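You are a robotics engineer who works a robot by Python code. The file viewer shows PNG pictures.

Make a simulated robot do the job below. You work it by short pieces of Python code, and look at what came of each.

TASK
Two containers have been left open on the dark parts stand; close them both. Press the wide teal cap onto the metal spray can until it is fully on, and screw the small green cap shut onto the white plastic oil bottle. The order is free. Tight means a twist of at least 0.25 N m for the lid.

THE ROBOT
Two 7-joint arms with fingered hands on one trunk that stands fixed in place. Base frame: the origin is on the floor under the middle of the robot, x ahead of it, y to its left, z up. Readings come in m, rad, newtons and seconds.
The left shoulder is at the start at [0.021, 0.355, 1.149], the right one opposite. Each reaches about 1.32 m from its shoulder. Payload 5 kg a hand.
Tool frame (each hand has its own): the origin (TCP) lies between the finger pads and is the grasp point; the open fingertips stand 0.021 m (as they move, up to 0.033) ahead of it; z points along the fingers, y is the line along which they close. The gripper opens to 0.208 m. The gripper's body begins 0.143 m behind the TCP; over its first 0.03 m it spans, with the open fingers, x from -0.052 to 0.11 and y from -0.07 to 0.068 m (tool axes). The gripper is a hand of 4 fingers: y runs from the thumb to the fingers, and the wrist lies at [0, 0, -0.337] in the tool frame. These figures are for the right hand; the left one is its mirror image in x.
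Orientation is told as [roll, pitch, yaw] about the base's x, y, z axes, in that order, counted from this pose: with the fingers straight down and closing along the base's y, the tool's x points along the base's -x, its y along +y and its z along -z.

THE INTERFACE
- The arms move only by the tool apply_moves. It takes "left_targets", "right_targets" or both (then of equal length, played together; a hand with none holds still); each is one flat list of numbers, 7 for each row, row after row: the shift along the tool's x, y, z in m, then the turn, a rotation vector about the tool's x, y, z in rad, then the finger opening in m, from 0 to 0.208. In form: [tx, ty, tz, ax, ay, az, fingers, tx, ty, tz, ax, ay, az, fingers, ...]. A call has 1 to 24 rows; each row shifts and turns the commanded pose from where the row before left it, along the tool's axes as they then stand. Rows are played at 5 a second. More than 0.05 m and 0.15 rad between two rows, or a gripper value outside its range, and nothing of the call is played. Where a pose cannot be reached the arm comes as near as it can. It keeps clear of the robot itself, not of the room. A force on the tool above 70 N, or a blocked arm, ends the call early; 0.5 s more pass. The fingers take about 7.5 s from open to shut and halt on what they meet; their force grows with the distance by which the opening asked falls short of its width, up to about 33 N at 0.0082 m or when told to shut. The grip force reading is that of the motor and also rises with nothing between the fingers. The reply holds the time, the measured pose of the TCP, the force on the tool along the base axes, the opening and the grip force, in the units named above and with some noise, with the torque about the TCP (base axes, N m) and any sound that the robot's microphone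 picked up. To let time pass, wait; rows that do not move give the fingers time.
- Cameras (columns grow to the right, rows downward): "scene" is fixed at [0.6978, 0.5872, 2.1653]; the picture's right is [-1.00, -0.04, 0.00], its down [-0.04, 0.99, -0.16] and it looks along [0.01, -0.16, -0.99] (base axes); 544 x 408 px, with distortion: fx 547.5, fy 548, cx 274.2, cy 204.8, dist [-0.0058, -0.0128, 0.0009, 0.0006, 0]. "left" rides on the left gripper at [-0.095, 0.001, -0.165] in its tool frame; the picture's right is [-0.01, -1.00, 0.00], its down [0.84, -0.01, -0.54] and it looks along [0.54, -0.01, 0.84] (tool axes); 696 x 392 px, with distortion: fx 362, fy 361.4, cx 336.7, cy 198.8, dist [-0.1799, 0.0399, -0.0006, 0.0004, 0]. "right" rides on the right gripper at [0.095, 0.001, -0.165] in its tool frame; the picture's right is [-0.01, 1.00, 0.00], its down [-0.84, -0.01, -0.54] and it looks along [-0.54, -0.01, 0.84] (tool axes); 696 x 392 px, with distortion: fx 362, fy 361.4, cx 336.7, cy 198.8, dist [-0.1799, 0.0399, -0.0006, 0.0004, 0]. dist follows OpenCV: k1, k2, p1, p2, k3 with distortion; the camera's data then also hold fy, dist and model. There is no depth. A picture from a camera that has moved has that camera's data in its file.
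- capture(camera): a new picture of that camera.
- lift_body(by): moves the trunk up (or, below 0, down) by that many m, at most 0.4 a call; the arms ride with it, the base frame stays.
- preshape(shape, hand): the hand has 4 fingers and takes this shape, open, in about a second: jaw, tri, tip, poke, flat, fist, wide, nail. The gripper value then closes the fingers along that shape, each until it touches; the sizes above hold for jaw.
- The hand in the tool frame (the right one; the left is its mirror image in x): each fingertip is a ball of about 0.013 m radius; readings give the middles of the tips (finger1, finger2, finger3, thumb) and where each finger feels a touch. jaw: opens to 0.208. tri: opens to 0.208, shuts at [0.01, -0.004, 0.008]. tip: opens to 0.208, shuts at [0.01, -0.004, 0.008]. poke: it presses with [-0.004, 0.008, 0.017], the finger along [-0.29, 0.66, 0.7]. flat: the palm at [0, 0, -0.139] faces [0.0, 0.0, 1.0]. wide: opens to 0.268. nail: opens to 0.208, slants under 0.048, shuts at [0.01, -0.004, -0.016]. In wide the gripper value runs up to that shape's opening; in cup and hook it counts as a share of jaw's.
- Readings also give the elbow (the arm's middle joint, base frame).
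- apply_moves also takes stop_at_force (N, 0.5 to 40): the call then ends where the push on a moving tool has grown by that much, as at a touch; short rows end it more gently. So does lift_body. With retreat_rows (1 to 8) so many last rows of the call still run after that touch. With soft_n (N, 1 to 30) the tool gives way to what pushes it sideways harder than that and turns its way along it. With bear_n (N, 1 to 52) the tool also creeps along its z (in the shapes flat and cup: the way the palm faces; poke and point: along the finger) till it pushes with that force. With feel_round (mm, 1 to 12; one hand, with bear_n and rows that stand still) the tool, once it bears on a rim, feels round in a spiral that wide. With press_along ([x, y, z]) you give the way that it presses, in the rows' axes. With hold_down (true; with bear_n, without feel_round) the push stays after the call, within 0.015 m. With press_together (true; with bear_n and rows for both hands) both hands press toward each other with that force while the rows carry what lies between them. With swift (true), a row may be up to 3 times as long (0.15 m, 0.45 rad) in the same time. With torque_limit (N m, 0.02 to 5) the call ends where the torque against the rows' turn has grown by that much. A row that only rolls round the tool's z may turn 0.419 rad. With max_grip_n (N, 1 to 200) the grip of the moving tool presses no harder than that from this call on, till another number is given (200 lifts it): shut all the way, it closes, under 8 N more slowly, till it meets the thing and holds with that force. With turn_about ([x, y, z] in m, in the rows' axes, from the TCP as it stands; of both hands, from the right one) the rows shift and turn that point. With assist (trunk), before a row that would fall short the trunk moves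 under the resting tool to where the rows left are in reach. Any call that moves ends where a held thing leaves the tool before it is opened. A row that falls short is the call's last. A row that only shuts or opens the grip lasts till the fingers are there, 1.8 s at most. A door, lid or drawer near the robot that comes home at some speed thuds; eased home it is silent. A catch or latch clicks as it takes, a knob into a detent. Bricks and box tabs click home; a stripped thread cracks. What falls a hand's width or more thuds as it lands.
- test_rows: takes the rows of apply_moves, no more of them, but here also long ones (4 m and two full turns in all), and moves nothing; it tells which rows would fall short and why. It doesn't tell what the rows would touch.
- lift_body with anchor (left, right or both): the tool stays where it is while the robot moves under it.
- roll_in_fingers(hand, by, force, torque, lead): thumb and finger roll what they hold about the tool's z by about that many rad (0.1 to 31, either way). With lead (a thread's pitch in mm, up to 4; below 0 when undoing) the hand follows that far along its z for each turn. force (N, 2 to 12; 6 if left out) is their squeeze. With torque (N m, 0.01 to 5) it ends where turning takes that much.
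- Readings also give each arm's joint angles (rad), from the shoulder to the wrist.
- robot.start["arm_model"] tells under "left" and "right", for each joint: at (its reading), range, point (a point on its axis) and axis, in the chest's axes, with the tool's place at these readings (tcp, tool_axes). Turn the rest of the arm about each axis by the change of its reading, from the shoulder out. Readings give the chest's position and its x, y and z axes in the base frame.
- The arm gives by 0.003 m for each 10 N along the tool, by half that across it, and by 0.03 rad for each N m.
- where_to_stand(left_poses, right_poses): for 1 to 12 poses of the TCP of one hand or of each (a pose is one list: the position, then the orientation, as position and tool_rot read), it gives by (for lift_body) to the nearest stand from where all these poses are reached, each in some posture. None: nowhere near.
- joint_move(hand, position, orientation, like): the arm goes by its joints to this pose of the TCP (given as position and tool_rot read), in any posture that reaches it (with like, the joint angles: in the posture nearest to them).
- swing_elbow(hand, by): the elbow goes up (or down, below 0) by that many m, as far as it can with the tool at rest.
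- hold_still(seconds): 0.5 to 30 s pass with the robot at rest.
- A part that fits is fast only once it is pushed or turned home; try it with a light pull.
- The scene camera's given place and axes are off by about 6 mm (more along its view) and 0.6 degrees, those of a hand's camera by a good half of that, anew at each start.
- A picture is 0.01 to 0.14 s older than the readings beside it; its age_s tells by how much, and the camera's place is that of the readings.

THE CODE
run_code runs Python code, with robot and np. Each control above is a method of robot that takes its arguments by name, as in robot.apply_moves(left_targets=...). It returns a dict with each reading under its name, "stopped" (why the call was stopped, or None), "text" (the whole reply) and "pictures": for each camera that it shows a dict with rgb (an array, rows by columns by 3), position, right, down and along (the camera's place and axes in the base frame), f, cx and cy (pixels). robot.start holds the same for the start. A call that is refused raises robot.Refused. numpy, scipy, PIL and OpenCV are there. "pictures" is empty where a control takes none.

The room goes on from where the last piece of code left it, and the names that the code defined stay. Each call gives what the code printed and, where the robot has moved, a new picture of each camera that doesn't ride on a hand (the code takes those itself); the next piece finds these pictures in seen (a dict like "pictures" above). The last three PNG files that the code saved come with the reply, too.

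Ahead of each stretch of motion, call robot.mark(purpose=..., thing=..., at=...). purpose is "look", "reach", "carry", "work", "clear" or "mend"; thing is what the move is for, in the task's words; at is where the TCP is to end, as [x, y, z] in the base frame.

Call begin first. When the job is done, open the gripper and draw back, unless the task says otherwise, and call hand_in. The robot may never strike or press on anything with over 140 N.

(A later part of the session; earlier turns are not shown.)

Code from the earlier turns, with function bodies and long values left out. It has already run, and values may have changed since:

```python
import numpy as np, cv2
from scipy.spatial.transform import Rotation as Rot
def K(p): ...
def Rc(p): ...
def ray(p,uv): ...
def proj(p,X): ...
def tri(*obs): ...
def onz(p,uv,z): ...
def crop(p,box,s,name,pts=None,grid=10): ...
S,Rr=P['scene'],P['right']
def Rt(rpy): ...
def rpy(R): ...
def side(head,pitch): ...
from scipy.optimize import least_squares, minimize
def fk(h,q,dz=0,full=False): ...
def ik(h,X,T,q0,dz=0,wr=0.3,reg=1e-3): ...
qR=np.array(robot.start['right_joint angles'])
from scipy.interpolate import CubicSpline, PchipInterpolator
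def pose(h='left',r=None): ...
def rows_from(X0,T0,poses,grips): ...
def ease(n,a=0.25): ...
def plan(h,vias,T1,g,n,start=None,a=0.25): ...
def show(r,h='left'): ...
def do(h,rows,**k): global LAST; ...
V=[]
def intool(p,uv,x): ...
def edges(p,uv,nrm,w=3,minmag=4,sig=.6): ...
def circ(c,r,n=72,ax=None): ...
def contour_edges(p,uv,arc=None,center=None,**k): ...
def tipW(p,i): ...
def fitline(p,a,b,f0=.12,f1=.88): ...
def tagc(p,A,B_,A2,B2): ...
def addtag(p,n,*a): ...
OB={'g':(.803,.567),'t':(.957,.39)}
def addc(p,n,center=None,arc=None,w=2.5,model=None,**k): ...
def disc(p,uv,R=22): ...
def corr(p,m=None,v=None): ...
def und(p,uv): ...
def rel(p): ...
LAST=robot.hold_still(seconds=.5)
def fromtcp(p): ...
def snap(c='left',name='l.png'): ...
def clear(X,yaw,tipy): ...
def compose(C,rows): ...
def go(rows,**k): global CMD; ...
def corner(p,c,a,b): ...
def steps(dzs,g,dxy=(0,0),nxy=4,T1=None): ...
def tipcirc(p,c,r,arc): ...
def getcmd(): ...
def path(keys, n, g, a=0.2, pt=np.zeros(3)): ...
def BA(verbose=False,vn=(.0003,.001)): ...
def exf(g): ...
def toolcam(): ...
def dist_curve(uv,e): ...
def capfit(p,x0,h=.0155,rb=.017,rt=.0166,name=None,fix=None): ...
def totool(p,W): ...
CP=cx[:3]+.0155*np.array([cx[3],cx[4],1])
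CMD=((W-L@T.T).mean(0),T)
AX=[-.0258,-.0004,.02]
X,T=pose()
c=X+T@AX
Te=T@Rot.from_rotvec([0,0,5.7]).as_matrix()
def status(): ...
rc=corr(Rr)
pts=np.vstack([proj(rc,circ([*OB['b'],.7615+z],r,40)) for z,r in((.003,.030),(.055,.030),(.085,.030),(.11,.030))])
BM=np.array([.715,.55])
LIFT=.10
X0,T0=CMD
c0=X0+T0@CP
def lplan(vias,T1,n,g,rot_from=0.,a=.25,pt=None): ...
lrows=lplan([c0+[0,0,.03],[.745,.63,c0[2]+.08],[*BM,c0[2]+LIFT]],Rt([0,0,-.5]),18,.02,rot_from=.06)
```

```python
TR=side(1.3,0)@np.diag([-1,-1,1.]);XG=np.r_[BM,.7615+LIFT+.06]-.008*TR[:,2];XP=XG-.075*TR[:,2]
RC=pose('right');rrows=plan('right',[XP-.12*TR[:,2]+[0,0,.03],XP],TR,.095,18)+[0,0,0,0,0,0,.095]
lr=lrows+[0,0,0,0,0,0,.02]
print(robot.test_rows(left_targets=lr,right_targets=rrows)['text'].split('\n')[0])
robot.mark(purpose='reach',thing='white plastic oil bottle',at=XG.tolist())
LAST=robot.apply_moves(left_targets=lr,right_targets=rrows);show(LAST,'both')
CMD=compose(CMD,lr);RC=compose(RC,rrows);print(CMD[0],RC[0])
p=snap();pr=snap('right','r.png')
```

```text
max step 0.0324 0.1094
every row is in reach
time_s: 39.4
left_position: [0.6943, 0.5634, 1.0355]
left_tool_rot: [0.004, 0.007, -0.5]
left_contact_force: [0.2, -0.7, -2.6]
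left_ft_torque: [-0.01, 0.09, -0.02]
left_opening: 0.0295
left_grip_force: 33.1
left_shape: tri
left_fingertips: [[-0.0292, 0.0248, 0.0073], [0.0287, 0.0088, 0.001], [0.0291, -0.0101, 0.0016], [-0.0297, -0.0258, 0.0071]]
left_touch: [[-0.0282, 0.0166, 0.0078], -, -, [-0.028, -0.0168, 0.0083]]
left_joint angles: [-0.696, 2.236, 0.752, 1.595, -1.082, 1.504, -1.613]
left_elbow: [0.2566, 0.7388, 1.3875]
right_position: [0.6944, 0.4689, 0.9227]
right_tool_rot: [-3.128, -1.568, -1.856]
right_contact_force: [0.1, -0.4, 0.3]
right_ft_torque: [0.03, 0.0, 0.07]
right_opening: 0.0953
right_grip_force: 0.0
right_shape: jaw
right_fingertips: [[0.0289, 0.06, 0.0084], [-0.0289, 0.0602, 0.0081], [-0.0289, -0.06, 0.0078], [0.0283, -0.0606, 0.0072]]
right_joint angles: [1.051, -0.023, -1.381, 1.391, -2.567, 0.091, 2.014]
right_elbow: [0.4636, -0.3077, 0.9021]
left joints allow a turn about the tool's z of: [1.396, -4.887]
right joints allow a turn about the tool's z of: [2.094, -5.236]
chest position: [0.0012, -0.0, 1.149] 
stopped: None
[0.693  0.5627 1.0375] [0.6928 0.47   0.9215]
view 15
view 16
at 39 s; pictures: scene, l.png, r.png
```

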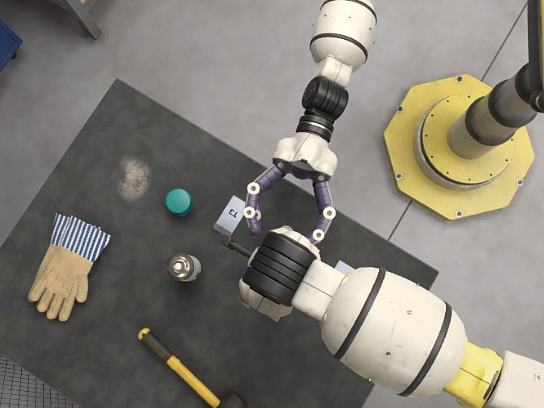

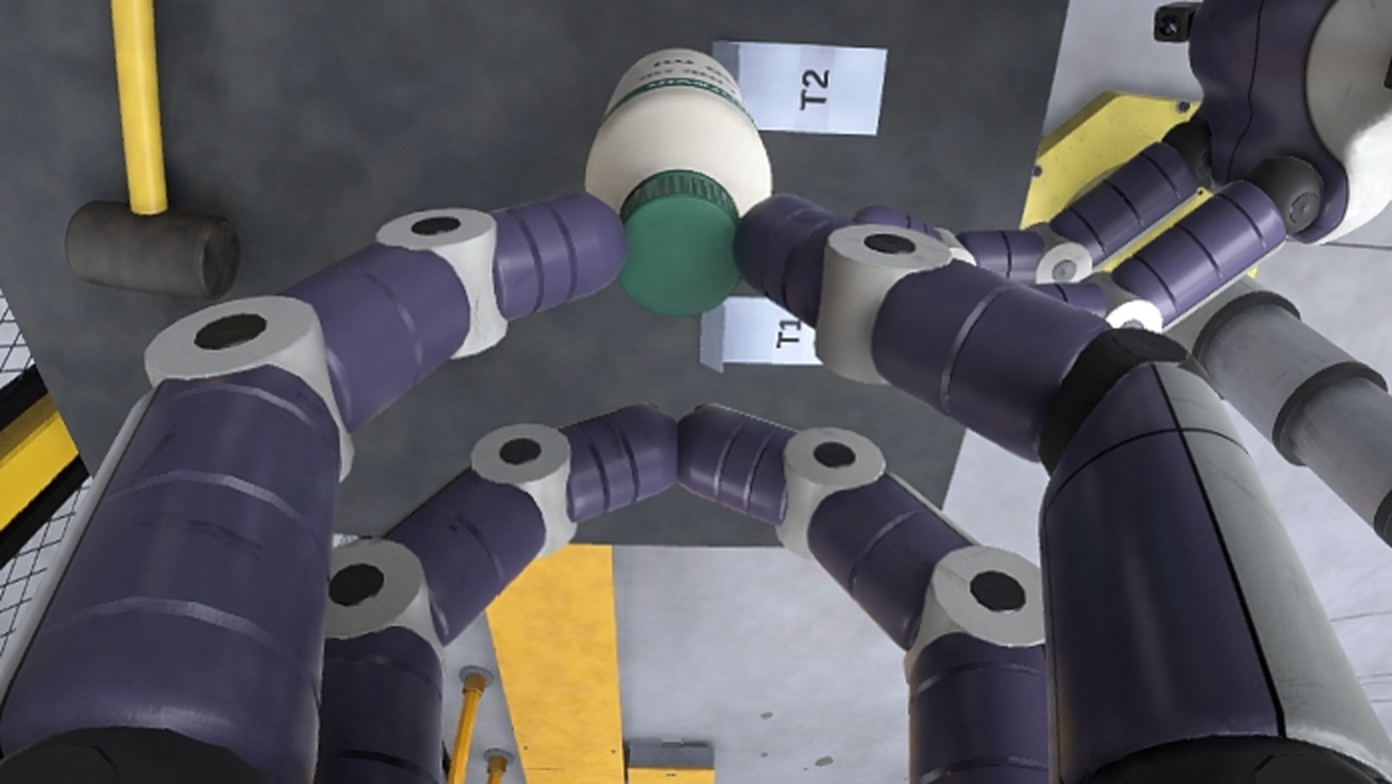

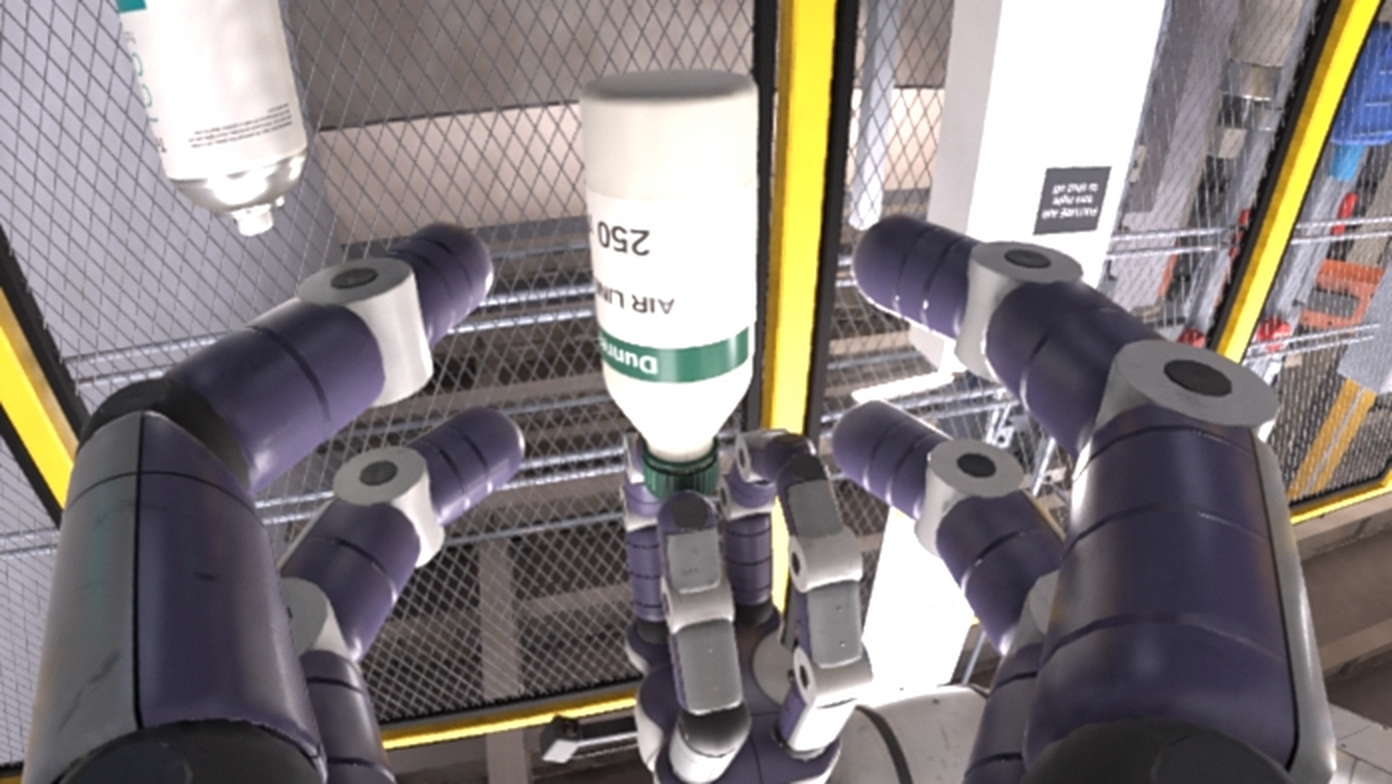

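```python
X,T=pose();XR,TR_=pose('right');print(TR_.T@(X+T@CP-XR))
dz=[.008,.016,.019,.018,.011,.004];gs=[.095,.09,.085,.08,.078,.072]
rrows=sum([[0,-.0001,d,0,0,0,g] for d,g in zip(dz,gs)],[])+[0,0,0,0,0,0,.05]*4
LAST=robot.apply_moves(right_targets=rrows,max_grip_n=24);show(LAST,'both');RC=compose(RC,rrows)
p=snap();pr=snap('right','r.png')
```

```text
[-0.0882  0.001   0.0851]
time_s: 42.9
left_position: [0.6941, 0.5634, 1.0359]
left_tool_rot: [0.004, 0.004, -0.505]
left_contact_force: [-0.3, -1.3, -1.5]
left_mean force: [0.16, -0.51, -2.27]
left_ft_torque: [0.02, 0.02, -0.11]
left_opening: 0.0295
left_grip_force: 33.0
left_shape: tri
left_fingertips: [[-0.0292, 0.0248, 0.0073], [0.0287, 0.0088, 0.001], [0.0291, -0.0101, 0.0016], [-0.029, -0.0254, 0.0071]]
left_touch: [[-0.0278, 0.0154, 0.007], -, -, [-0.028, -0.017, 0.0088]]
left_joint angles: [-0.696, 2.236, 0.752, 1.595, -1.082, 1.504, -1.616]
left_elbow: [0.2569, 0.7417, 1.3857]
right_position: [0.7136, 0.5442, 0.9223]
right_tool_rot: [2.717, -1.571, -1.414]
right_contact_force: [-0.4, 1.6, 0.4]
right_mean force: [0.15, 0.58, 0.05]
right_ft_torque: [-0.05, 0.01, 0.08]
right_opening: 0.0562
right_grip_force: 24.3
right_shape: jaw
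right_fingertips: [[0.0282, 0.0393, 0.0082], [-0.0295, 0.04, 0.0071], [-0.0288, -0.0388, 0.0071], [0.029, -0.0393, 0.0069]]
right_touch: [[0.0292, 0.0301, 0.0091], [-0.0306, 0.0302, 0.0097], [-0.0297, -0.0287, 0.0063], [0.0302, -0.0291, 0.0062]]
right_joint angles: [1.124, -0.183, -1.443, 1.147, -2.374, 0.0, 1.887]
right_elbow: [0.4708, -0.2244, 0.9389]
right joints allow a turn about the tool's z of: [6.283, -5.411]
chest position: [0.001, -0.0, 1.1491] 
stopped: None
view 17
view 18
at 43 s; pictures: scene, l.png, r.png
```

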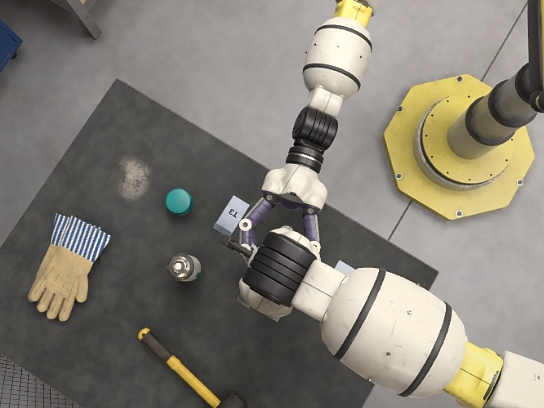

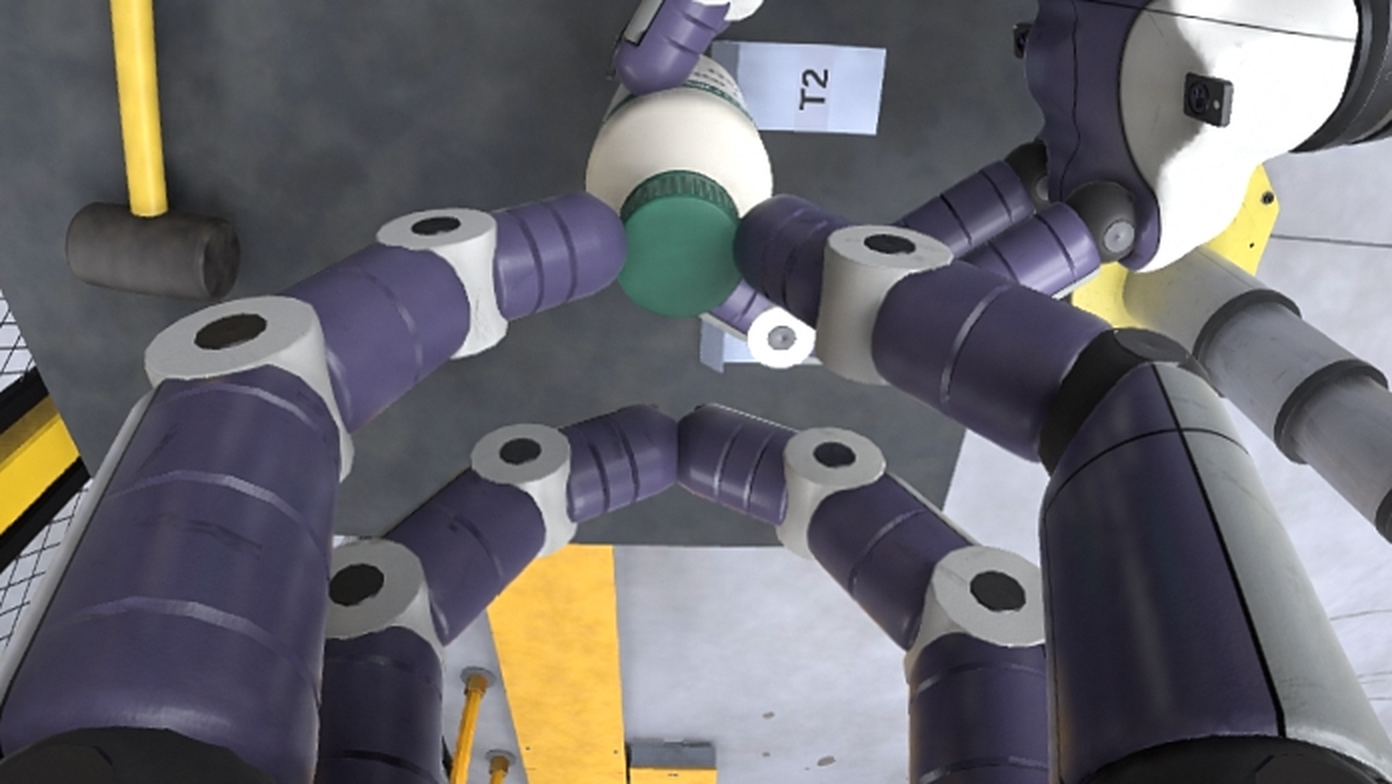

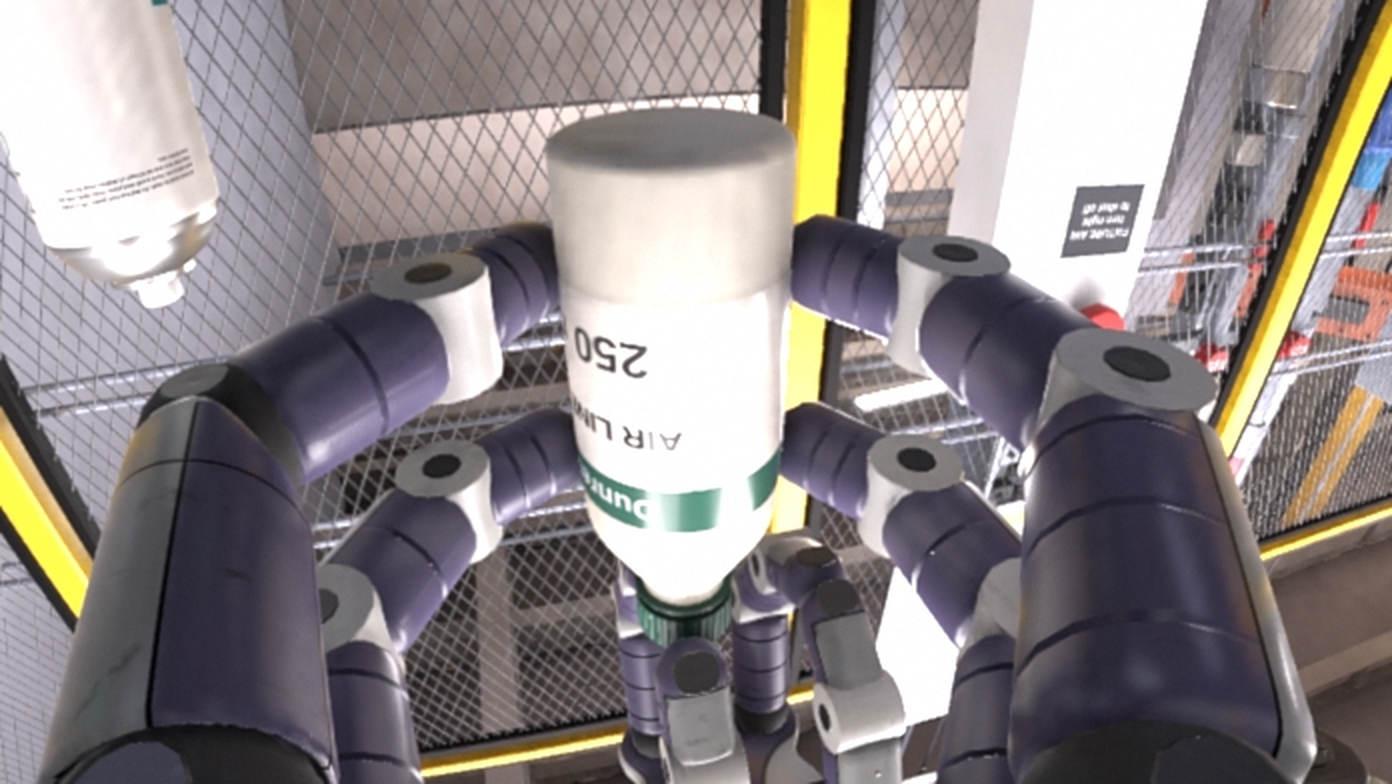

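```python
def tq():
    X,T=pose();XR,_=pose('right');c=X+T@CP
    for h,x in(('left',X),('right',XR)):
        F=np.array(LAST.get(h+'_mean force',LAST[h+'_contact_force']));print(h,'torque about cap',np.array(LAST[h+'_ft_torque'])-np.cross(c-x,F))
    print('cap bottom',c)
X,T=pose();Te=T@Rot.from_rotvec([0,0,.3]).as_matrix()
robot.mark(purpose='work',thing='small green cap',at=(X+T@AX-Te@AX).tolist())
LAST=robot.apply_moves(left_targets=[0,0,0,0,0,.022,.02]*24,turn_about=AX,torque_limit=.46);show(LAST,'both');tq()
p=snap();pr=snap('right','r.png')
```

```text
time_s: 51.4
left_position: [0.7038, 0.5732, 1.0395]
left_tool_rot: [0.003, -0.006, -1.029]
left_contact_force: [2.4, -2.5, 6.2]
left_ft_torque: [-0.25, -0.07, 0.13]
left_opening: 0.0214
left_grip_force: 7.2
left_shape: tri
left_fingertips: [[-0.0288, 0.016, 0.005], [0.0295, 0.0156, 0.0058], [0.0287, -0.0159, 0.0049], [-0.0297, -0.0163, 0.0053]]
left_touch: [[-0.025, 0.0141, 0.0173], -, -, [-0.0248, -0.0183, 0.0189]]
left_joint angles: [-0.744, 2.22, 0.82, 1.555, -1.11, 1.538, -2.155]
left_elbow: [0.26, 0.7501, 1.3742]
right_position: [0.7122, 0.5442, 0.9176]
right_tool_rot: [-1.188, -1.557, 2.483]
right_contact_force: [-3.4, 2.7, -2.0]
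right_ft_torque: [-0.24, -0.39, -0.05]
right_opening: 0.0561
right_grip_force: 24.3
right_shape: jaw
right_fingertips: [[0.0282, 0.0393, 0.0082], [-0.0295, 0.04, 0.0071], [-0.0288, -0.0388, 0.0071], [0.0306, -0.039, 0.0069]]
right_touch: [[0.0296, 0.0288, 0.0083], [-0.0302, 0.031, 0.0087], [-0.0289, -0.028, 0.0064], [0.0307, -0.0292, 0.006]]
right_joint angles: [1.114, -0.185, -1.435, 1.148, -2.386, 0.012, 1.873]
right_elbow: [0.4663, -0.2233, 0.932]
left joints allow a turn about the tool's z of: [0.873, -5.411]
chest position: [0.0008, 0.0003, 1.1485] 
stopped: None
left torque about cap [-0.0526  0.0667  0.1087]
right torque about cap [ 0.0379 -0.066  -0.085 ]
cap bottom [0.7165 0.5511 1.0154]
view 19
view 20
at 51 s; pictures: scene, l.png, r.png
```

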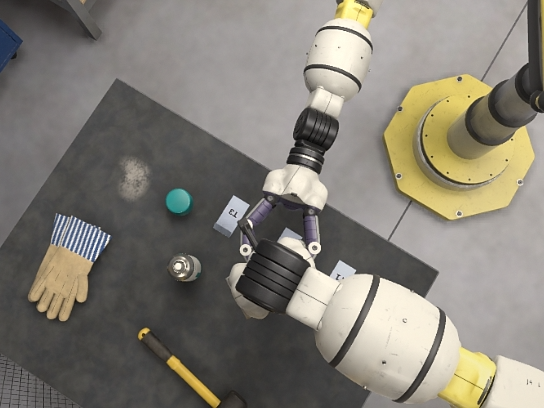

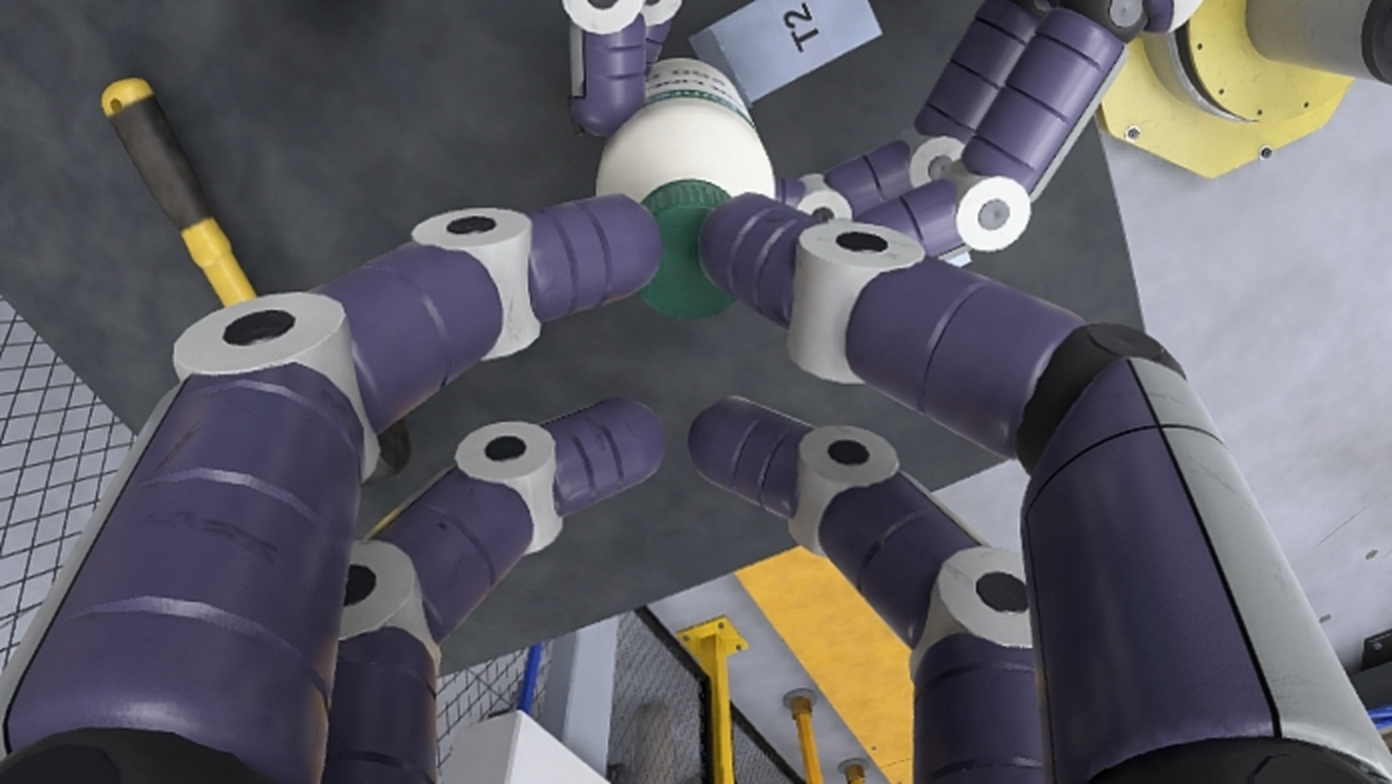

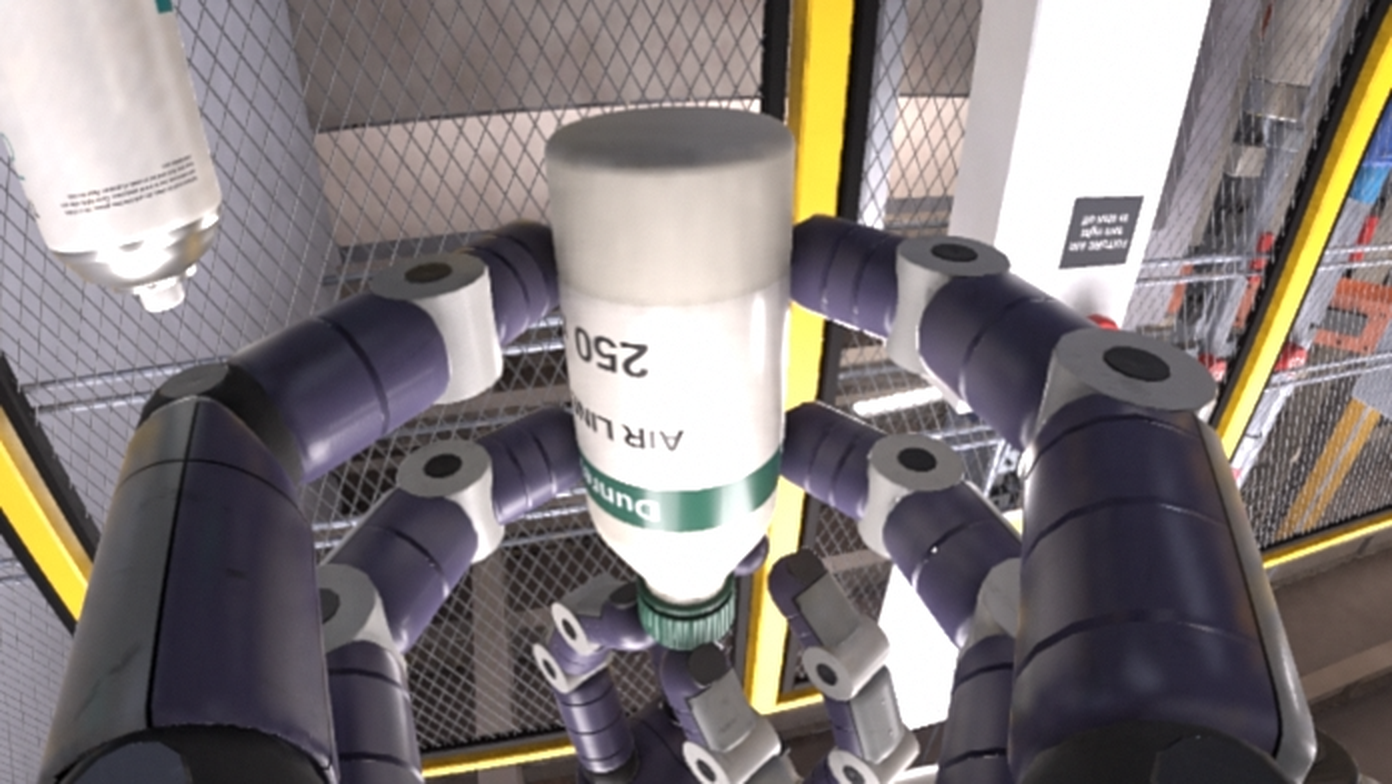

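```python
W,L=getcmd();T=Rt([0,0,-1.028]);CMD=((W-L@T.T).mean(0),T);print(CMD[0])
c=CMD[0]+T@CP;ps=[]
for dz,yaw in[(.001,-1.028),(.001,-1.028),(.001,-1.02),(0,-.95),(-.003,-.82),(-.006,-.68),(-.009,-.56),(-.0105,-.5),(-.0105,-.5)]:
    Tn=Rt([0,0,yaw]);ps.append((c+[0,0,dz]-Tn@CP,Tn))
robot.mark(purpose='mend',thing='small green cap',at=ps[-1][0].tolist())
go(rows_from(*CMD,ps,[.046]*len(ps)));show(LAST,'right')
p=snap();crop(p,(240,20,440,200),5,'l.png');pr=snap('right','r.png');crop(pr,(270,260,430,392),6,'r.png')
```

```text
[0.7031 0.5731 1.0362]
time_s: 55.0
left_position: [0.692, 0.564, 1.0253]
left_tool_rot: [0.005, 0.005, -0.494]
left_contact_force: [-0.7, 0.4, -0.4]
left_ft_torque: [0.02, -0.03, -0.03]
left_opening: 0.0454
left_grip_force: 0.2
left_shape: tri
left_fingertips: [[-0.0298, 0.0362, 0.0073], [0.029, 0.0359, 0.008], [0.0297, -0.0367, 0.0096], [-0.0299, -0.0356, 0.0088]]
left_joint angles: [-0.703, 2.232, 0.747, 1.606, -1.091, 1.492, -1.6]
left_elbow: [0.2581, 0.7406, 1.3879]
left joints allow a turn about the tool's z of: [1.396, -4.887]
chest position: [0.0008, 0.0002, 1.1488] 
stopped: None
cmd [0.6937 0.5638 1.0257] [ 0.   0.  -0.5]
time_s: 55.0
right_position: [0.7136, 0.5433, 0.9219]
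right_tool_rot: [3.036, -1.569, -1.737]
right_contact_force: [-0.7, -0.9, 0.9]
right_ft_torque: [0.02, 0.03, 0.01]
right_opening: 0.0561
right_grip_force: 24.1
right_shape: jaw
right_fingertips: [[0.0282, 0.0393, 0.0082], [-0.0289, 0.0388, 0.0076], [-0.0288, -0.0388, 0.0071], [0.03, -0.0391, 0.0082]]
right_touch: [[0.0293, 0.0288, 0.009], [-0.0302, 0.0302, 0.0098], [-0.029, -0.0293, 0.0058], [0.0291, -0.0297, 0.0058]]
right_joint angles: [1.119, -0.183, -1.438, 1.148, -2.375, 0.002, 1.881]
right_elbow: [0.4668, -0.2259, 0.9411]
chest position: [0.0008, 0.0002, 1.1488] 
stopped: None
view 21
view 22
at 55 s; pictures: scene, l.png, r.png
```

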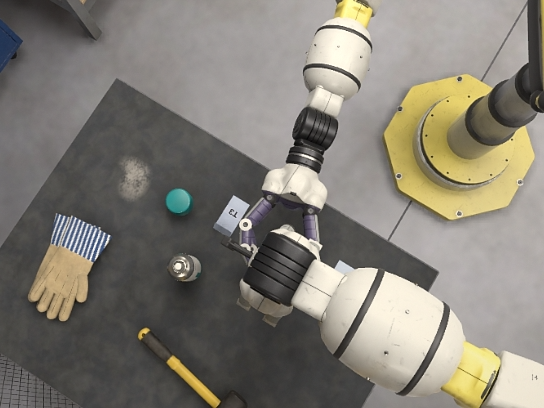

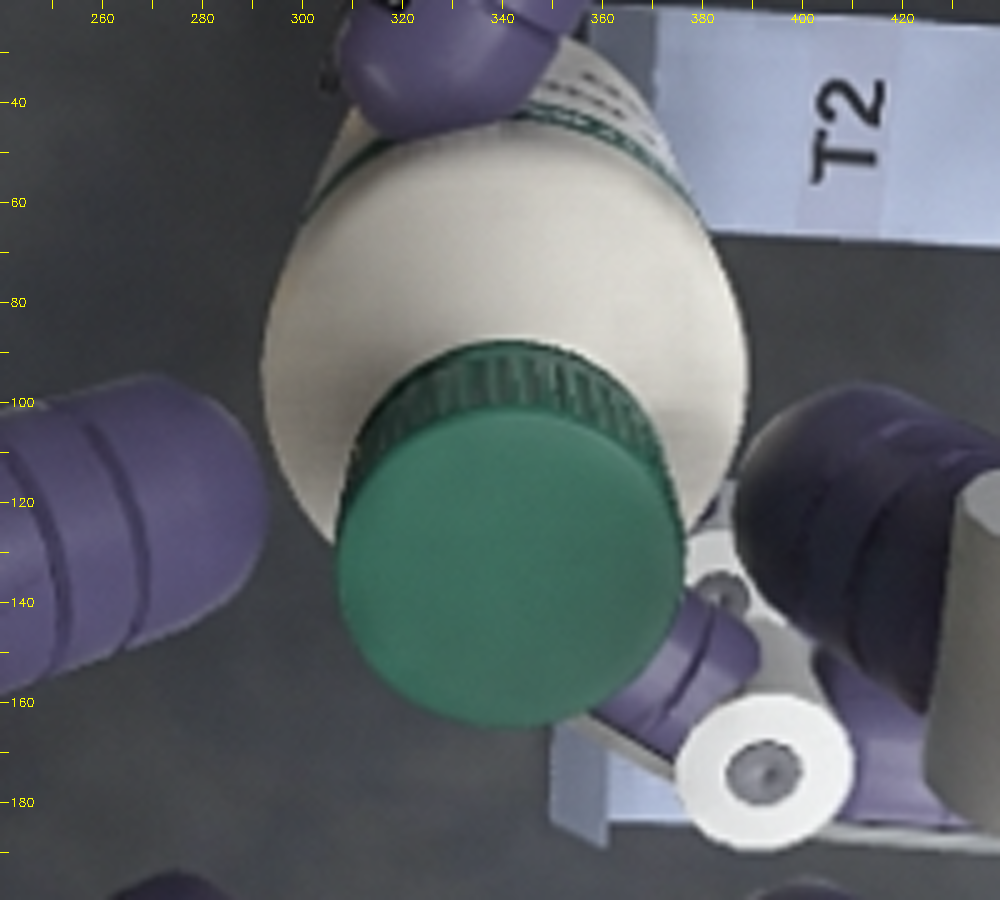

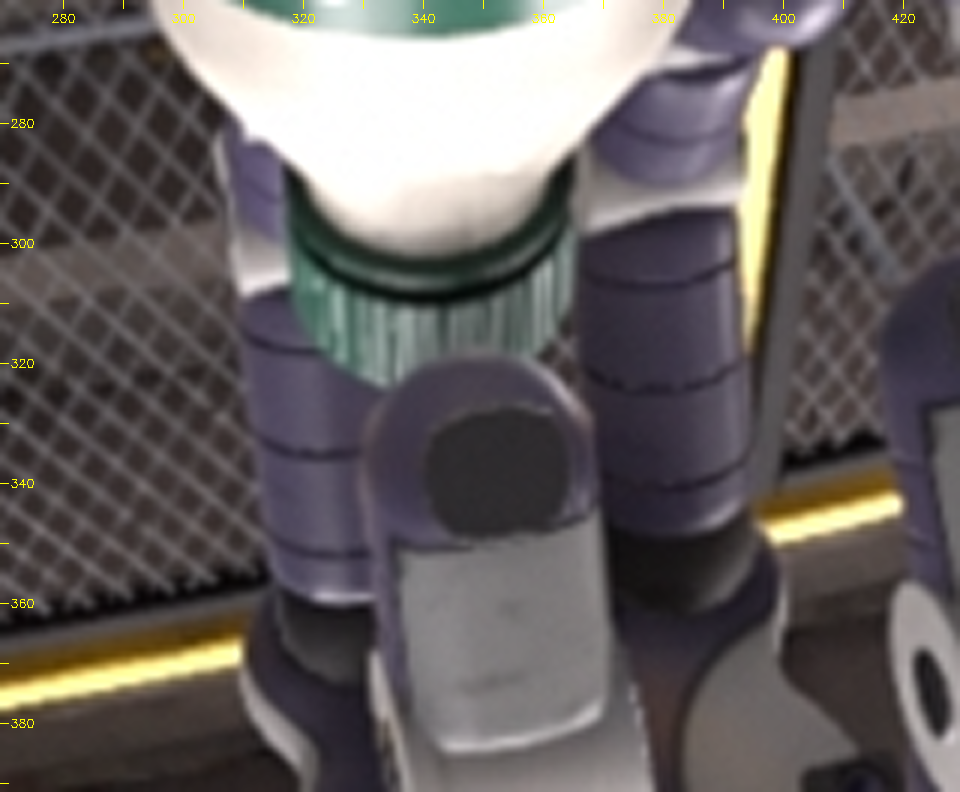

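```python
tc=toolcam()
def topfit(p,x0,r=.0166,arc=None):
    x=np.array(x0,float)
    for w in(3,1.8):
        e=contour_edges(p,proj(tc,circ(x,r,120)),arc,w=w);s=least_squares(lambda y:dist_curve(proj(tc,circ(y,r,120)),e),x,x_scale=.001,loss='soft_l1',f_scale=.3);x=s.x
    print(x,np.std(s.fun));return x
ct=topfit(V[21],[-.027,-.0015,-.001])
dx=float(np.clip(ct[0]+.028,-.002,.002));dy=float(np.clip(ct[1]+.0007,-.002,.002))
robot.mark(purpose='work',thing='small green cap',at=(CMD[0]+[.004,.005,0]).tolist())
go([dx,dy,0,0,0,0,.04]+[0,0,0,0,0,0,.015]*3);tq()
p=snap();ct=topfit(p,ct,arc=[(40,140),(210,330)]);crop(p,(240,20,440,200),5,'l.png');pr=snap('right','r.png');crop(pr,(270,260,430,392),6,'r.png')
```

```text
[-0.0254 -0.0016  0.0009] 0.40986635900657253
time_s: 56.4
left_position: [0.6895, 0.5652, 1.0247]
left_tool_rot: [0.003, 0.008, -0.501]
left_contact_force: [-1.1, -0.2, 0.6]
left_mean force: [-0.14, -0.62, 0.36]
left_ft_torque: [-0.01, 0.01, -0.15]
left_opening: 0.0261
left_grip_force: 32.5
left_shape: tri
left_fingertips: [[-0.0289, 0.0261, 0.0068], [0.0284, 0.0109, 0.0021], [0.0291, -0.0092, 0.002], [-0.029, -0.0249, 0.0078]]
left_touch: [[-0.0281, 0.0165, 0.0071], -, -, [-0.0303, -0.0163, 0.008]]
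left_joint angles: [-0.702, 2.229, 0.747, 1.609, -1.093, 1.494, -1.607]
left_elbow: [0.2565, 0.7403, 1.3854]
left joints allow a turn about the tool's z of: [1.396, -4.887]
chest position: [0.0009, 0.0004, 1.1488] 
stopped: None
cmd [0.6915 0.5639 1.0257] [ 0.   0.  -0.5]
left torque about cap [ 0.0096  0.0145 -0.1347]
right torque about cap [-0.0048  0.0167  0.1066]
cap bottom [0.7114 0.5527 1.0003]
view 23
[-0.0269 -0.0001  0.0012] 0.33896103263597316
view 24
at 56 s; pictures: scene, l.png, r.png
```

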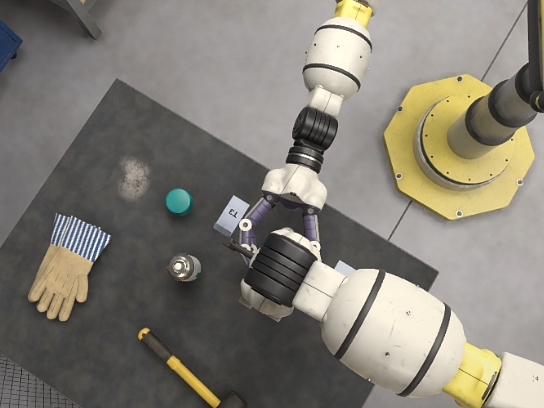

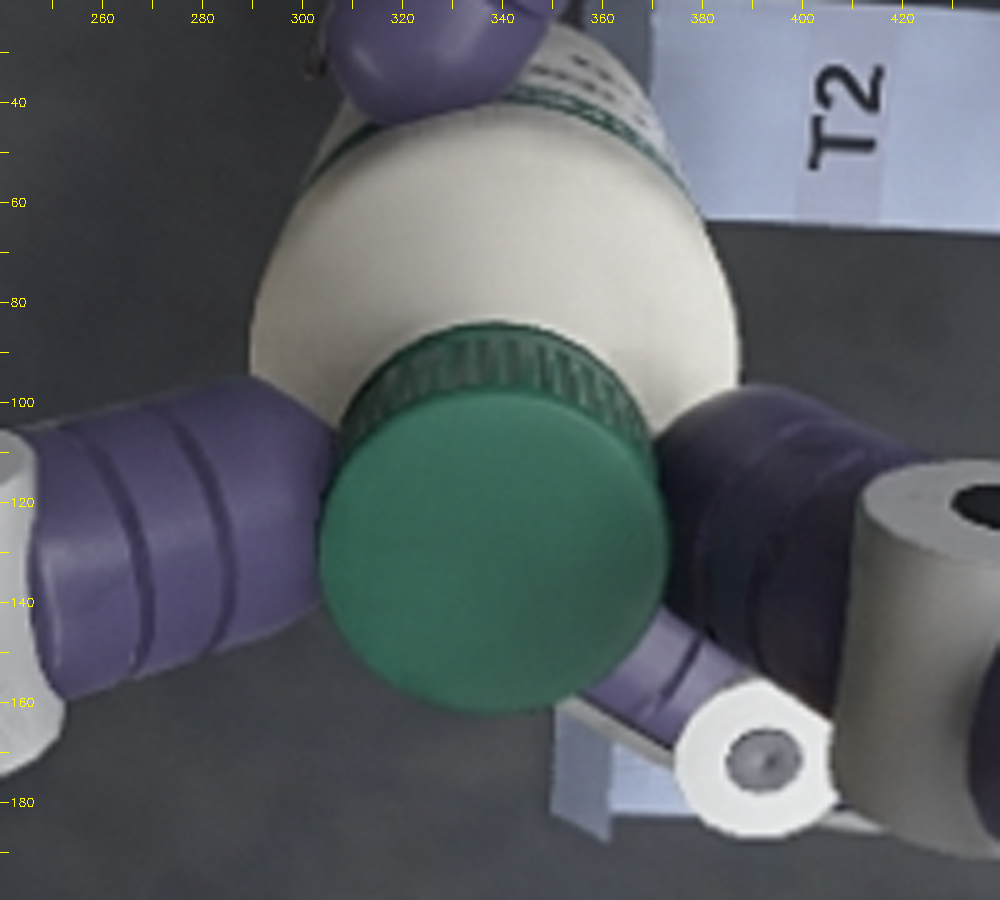

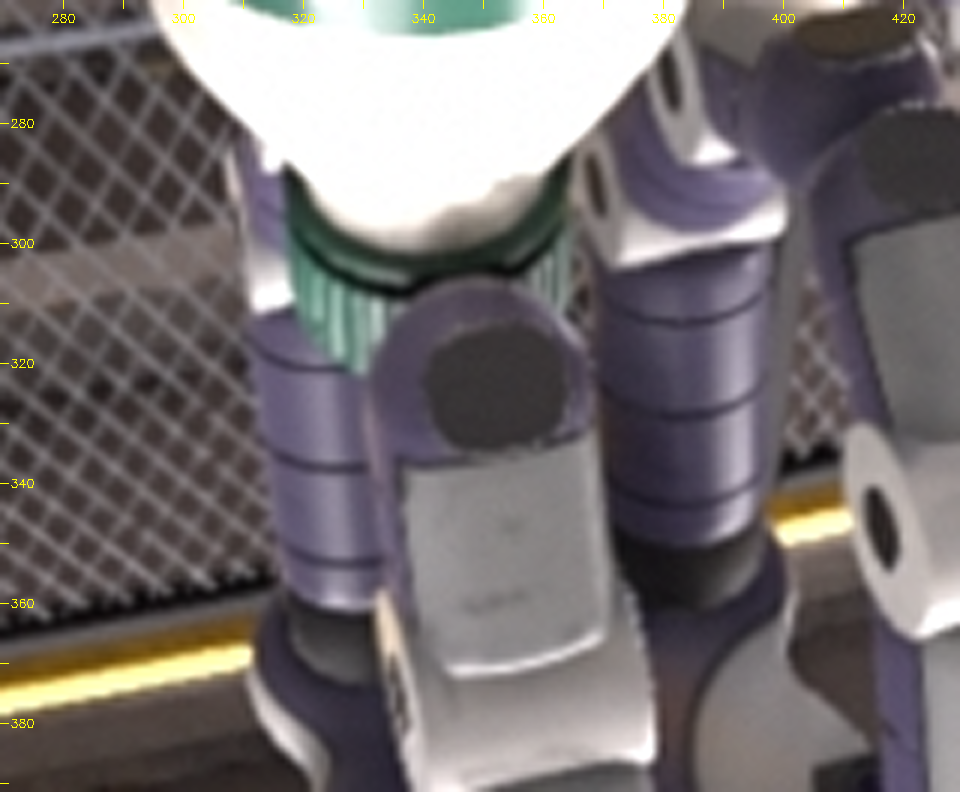

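```python
CP=np.array([-.0271,-.0001,.0165]);AX=CP.tolist()
def turn(rs,lim):
    global LAST,CMD
    LAST=robot.apply_moves(left_targets=sum([[0,0,0,0,0,a,.015] for a in rs],[]),turn_about=AX,torque_limit=lim);show(LAST,'both');tq()
    X,T=CMD;Tn=T@Rot.from_rotvec([0,0,sum(rs)]).as_matrix();CMD=pose() if LAST['stopped'] else (X+T@CP-Tn@CP,Tn)
    p=snap();topfit(p,ct,arc=[(40,140),(210,330)]);crop(p,(240,20,440,200),5,'l.png');pr=snap('right','r.png');crop(pr,(260,160,430,360),5,'r.png')
turn([.03]*5,.6)
```

```text
time_s: 58.4
left_position: [0.6923, 0.5683, 1.0251]
left_tool_rot: [0.001, 0.007, -0.638]
left_contact_force: [-1.3, -0.1, -1.3]
left_ft_torque: [0.07, 0.07, 0.31]
left_opening: 0.0259
left_grip_force: 32.6
left_shape: tri
left_fingertips: [[-0.0289, 0.0261, 0.0068], [0.0284, 0.0109, 0.0021], [0.0291, -0.0092, 0.002], [-0.0295, -0.025, 0.0075]]
left_touch: [[-0.0284, 0.0176, 0.007], -, -, [-0.031, -0.0162, 0.0062]]
left_joint angles: [-0.712, 2.225, 0.759, 1.595, -1.096, 1.503, -1.752]
left_elbow: [0.257, 0.742, 1.3776]
right_position: [0.7144, 0.5447, 0.9239]
right_tool_rot: [1.893, -1.568, -0.603]
right_contact_force: [1.2, 0.0, 1.5]
right_ft_torque: [-0.05, 0.09, -0.29]
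right_opening: 0.0561
right_grip_force: 24.5
right_shape: jaw
right_fingertips: [[0.0286, 0.0384, 0.0073], [-0.0289, 0.0388, 0.0076], [-0.0295, -0.0394, 0.0067], [0.03, -0.0391, 0.0082]]
right_touch: [[0.0282, 0.0294, 0.0092], [-0.0294, 0.0296, 0.0089], [-0.0289, -0.029, 0.0058], [0.0302, -0.03, 0.0061]]
right_joint angles: [1.103, -0.187, -1.414, 1.154, -2.388, 0.023, 1.869]
right_elbow: [0.4648, -0.224, 0.9292]
left joints allow a turn about the tool's z of: [1.222, -4.887]
chest position: [0.0009, 0.0004, 1.1488] 
stopped: None
left torque about cap [0.0507 0.0202 0.3331]
right torque about cap [-0.0612 -0.0121 -0.281 ]
cap bottom [0.7139 0.5522 1.0084]
view 25
[-0.0276 -0.0002  0.0012] 0.32436180410108856
view 26
at 58 s; pictures: scene, l.png, r.png
```

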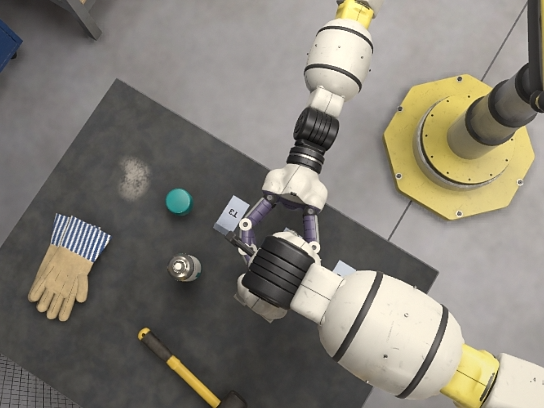

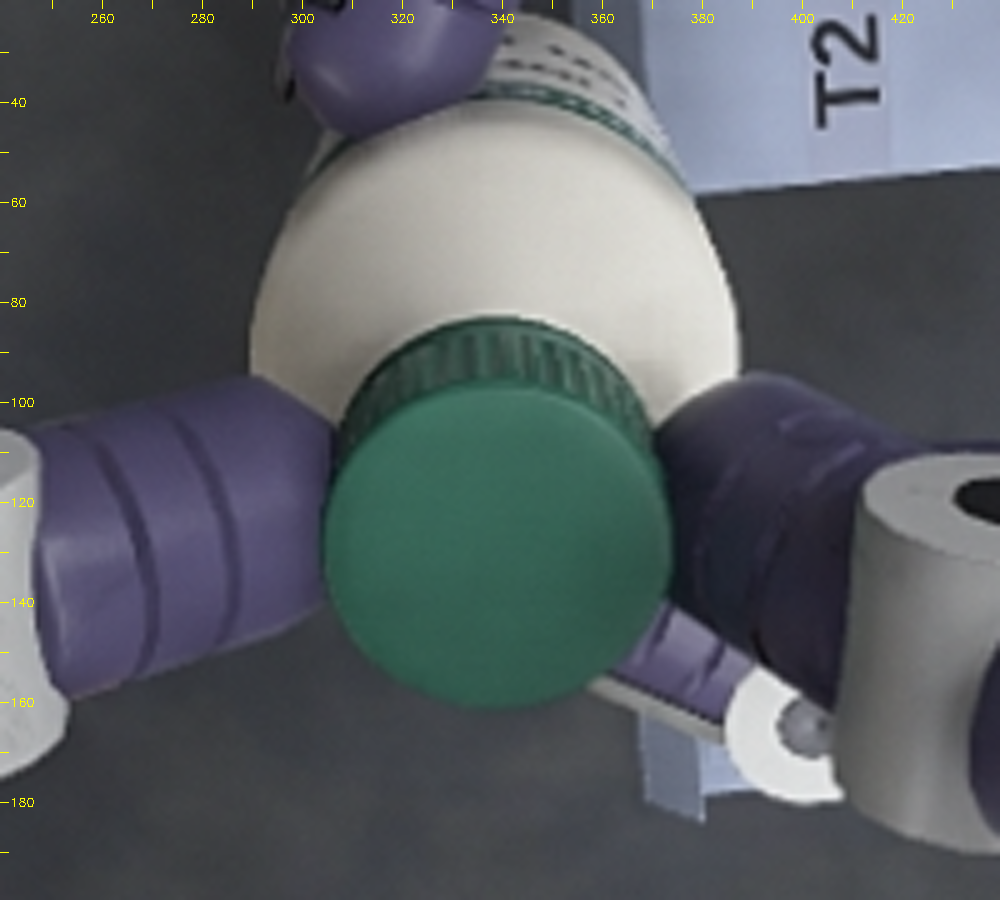

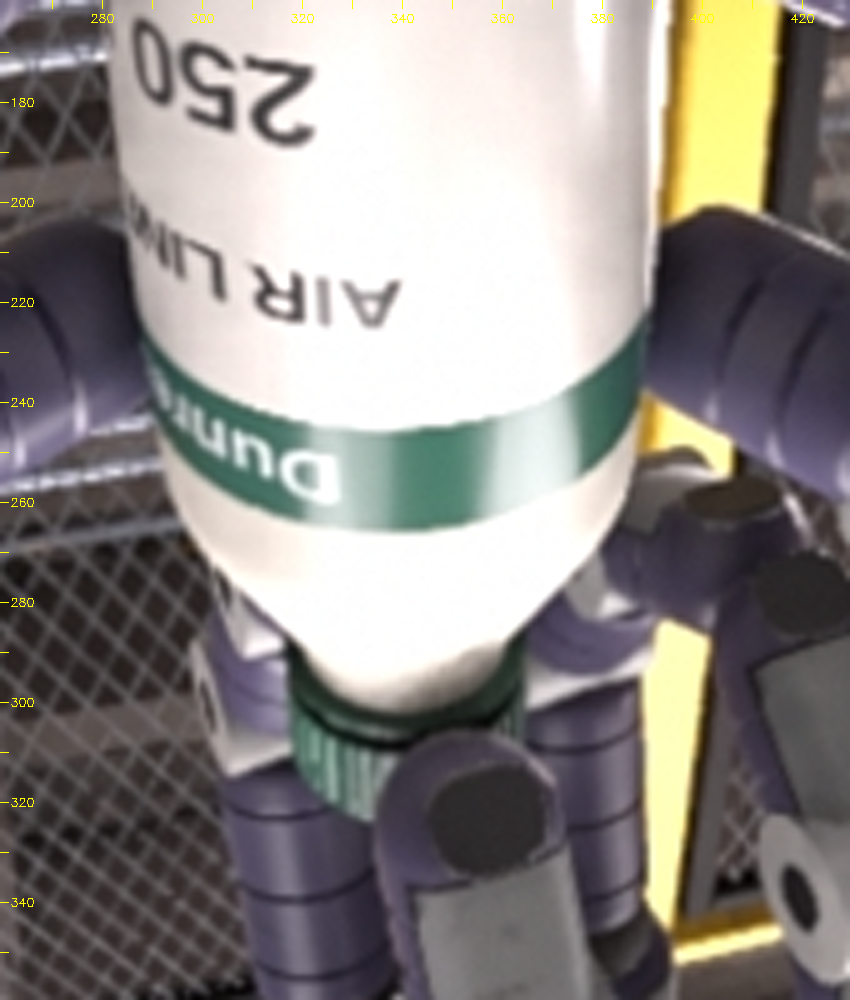

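```python
turn([.03]*4+[0,0],.2)
```

```text
time_s: 60.5
left_position: [0.6946, 0.5708, 1.0245]
left_tool_rot: [0.009, 0.006, -0.752]
left_contact_force: [0.0, 0.9, 0.5]
left_mean force: [-0.77, 0.1, 0.07]
left_ft_torque: [0.13, 0.1, 0.44]
left_opening: 0.0259
left_grip_force: 33.2
left_shape: tri
left_fingertips: [[-0.0289, 0.0261, 0.0068], [0.0284, 0.0109, 0.0021], [0.0291, -0.0092, 0.002], [-0.0309, -0.0247, 0.0072]]
left_touch: [[-0.0301, 0.0166, 0.0074], -, -, [-0.031, -0.0166, 0.0076]]
left_joint angles: [-0.719, 2.222, 0.77, 1.595, -1.108, 1.503, -1.866]
left_elbow: [0.2576, 0.7456, 1.3752]
right_position: [0.7149, 0.5442, 0.9235]
right_tool_rot: [2.215, -1.566, -0.927]
right_contact_force: [0.1, -0.3, 2.4]
right_mean force: [0.21, 0.05, 1.67]
right_ft_torque: [0.0, 0.11, -0.45]
right_opening: 0.0561
right_grip_force: 24.1
right_shape: jaw
right_fingertips: [[0.029, 0.0384, 0.0077], [-0.0289, 0.0388, 0.0076], [-0.0295, -0.0394, 0.0067], [0.03, -0.0391, 0.0082]]
right_touch: [[0.0289, 0.0287, 0.0089], [-0.0295, 0.0299, 0.0088], [-0.0293, -0.0292, 0.0063], [0.0299, -0.0302, 0.0058]]
right_joint angles: [1.094, -0.187, -1.405, 1.155, -2.393, 0.028, 1.864]
right_elbow: [0.4612, -0.2265, 0.9268]
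left joints allow a turn about the tool's z of: [1.047, -5.061]
chest position: [0.0009, 0.0004, 1.1488] 
stopped: None
left torque about cap [0.1296 0.0886 0.4522]
right torque about cap [-0.0095  0.0914 -0.4483]
cap bottom [0.7144 0.5524 1.0078]
view 27
[-0.028  -0.0001  0.0006] 0.283089715084834
view 28
at 60 s; pictures: scene, l.png, r.png
```

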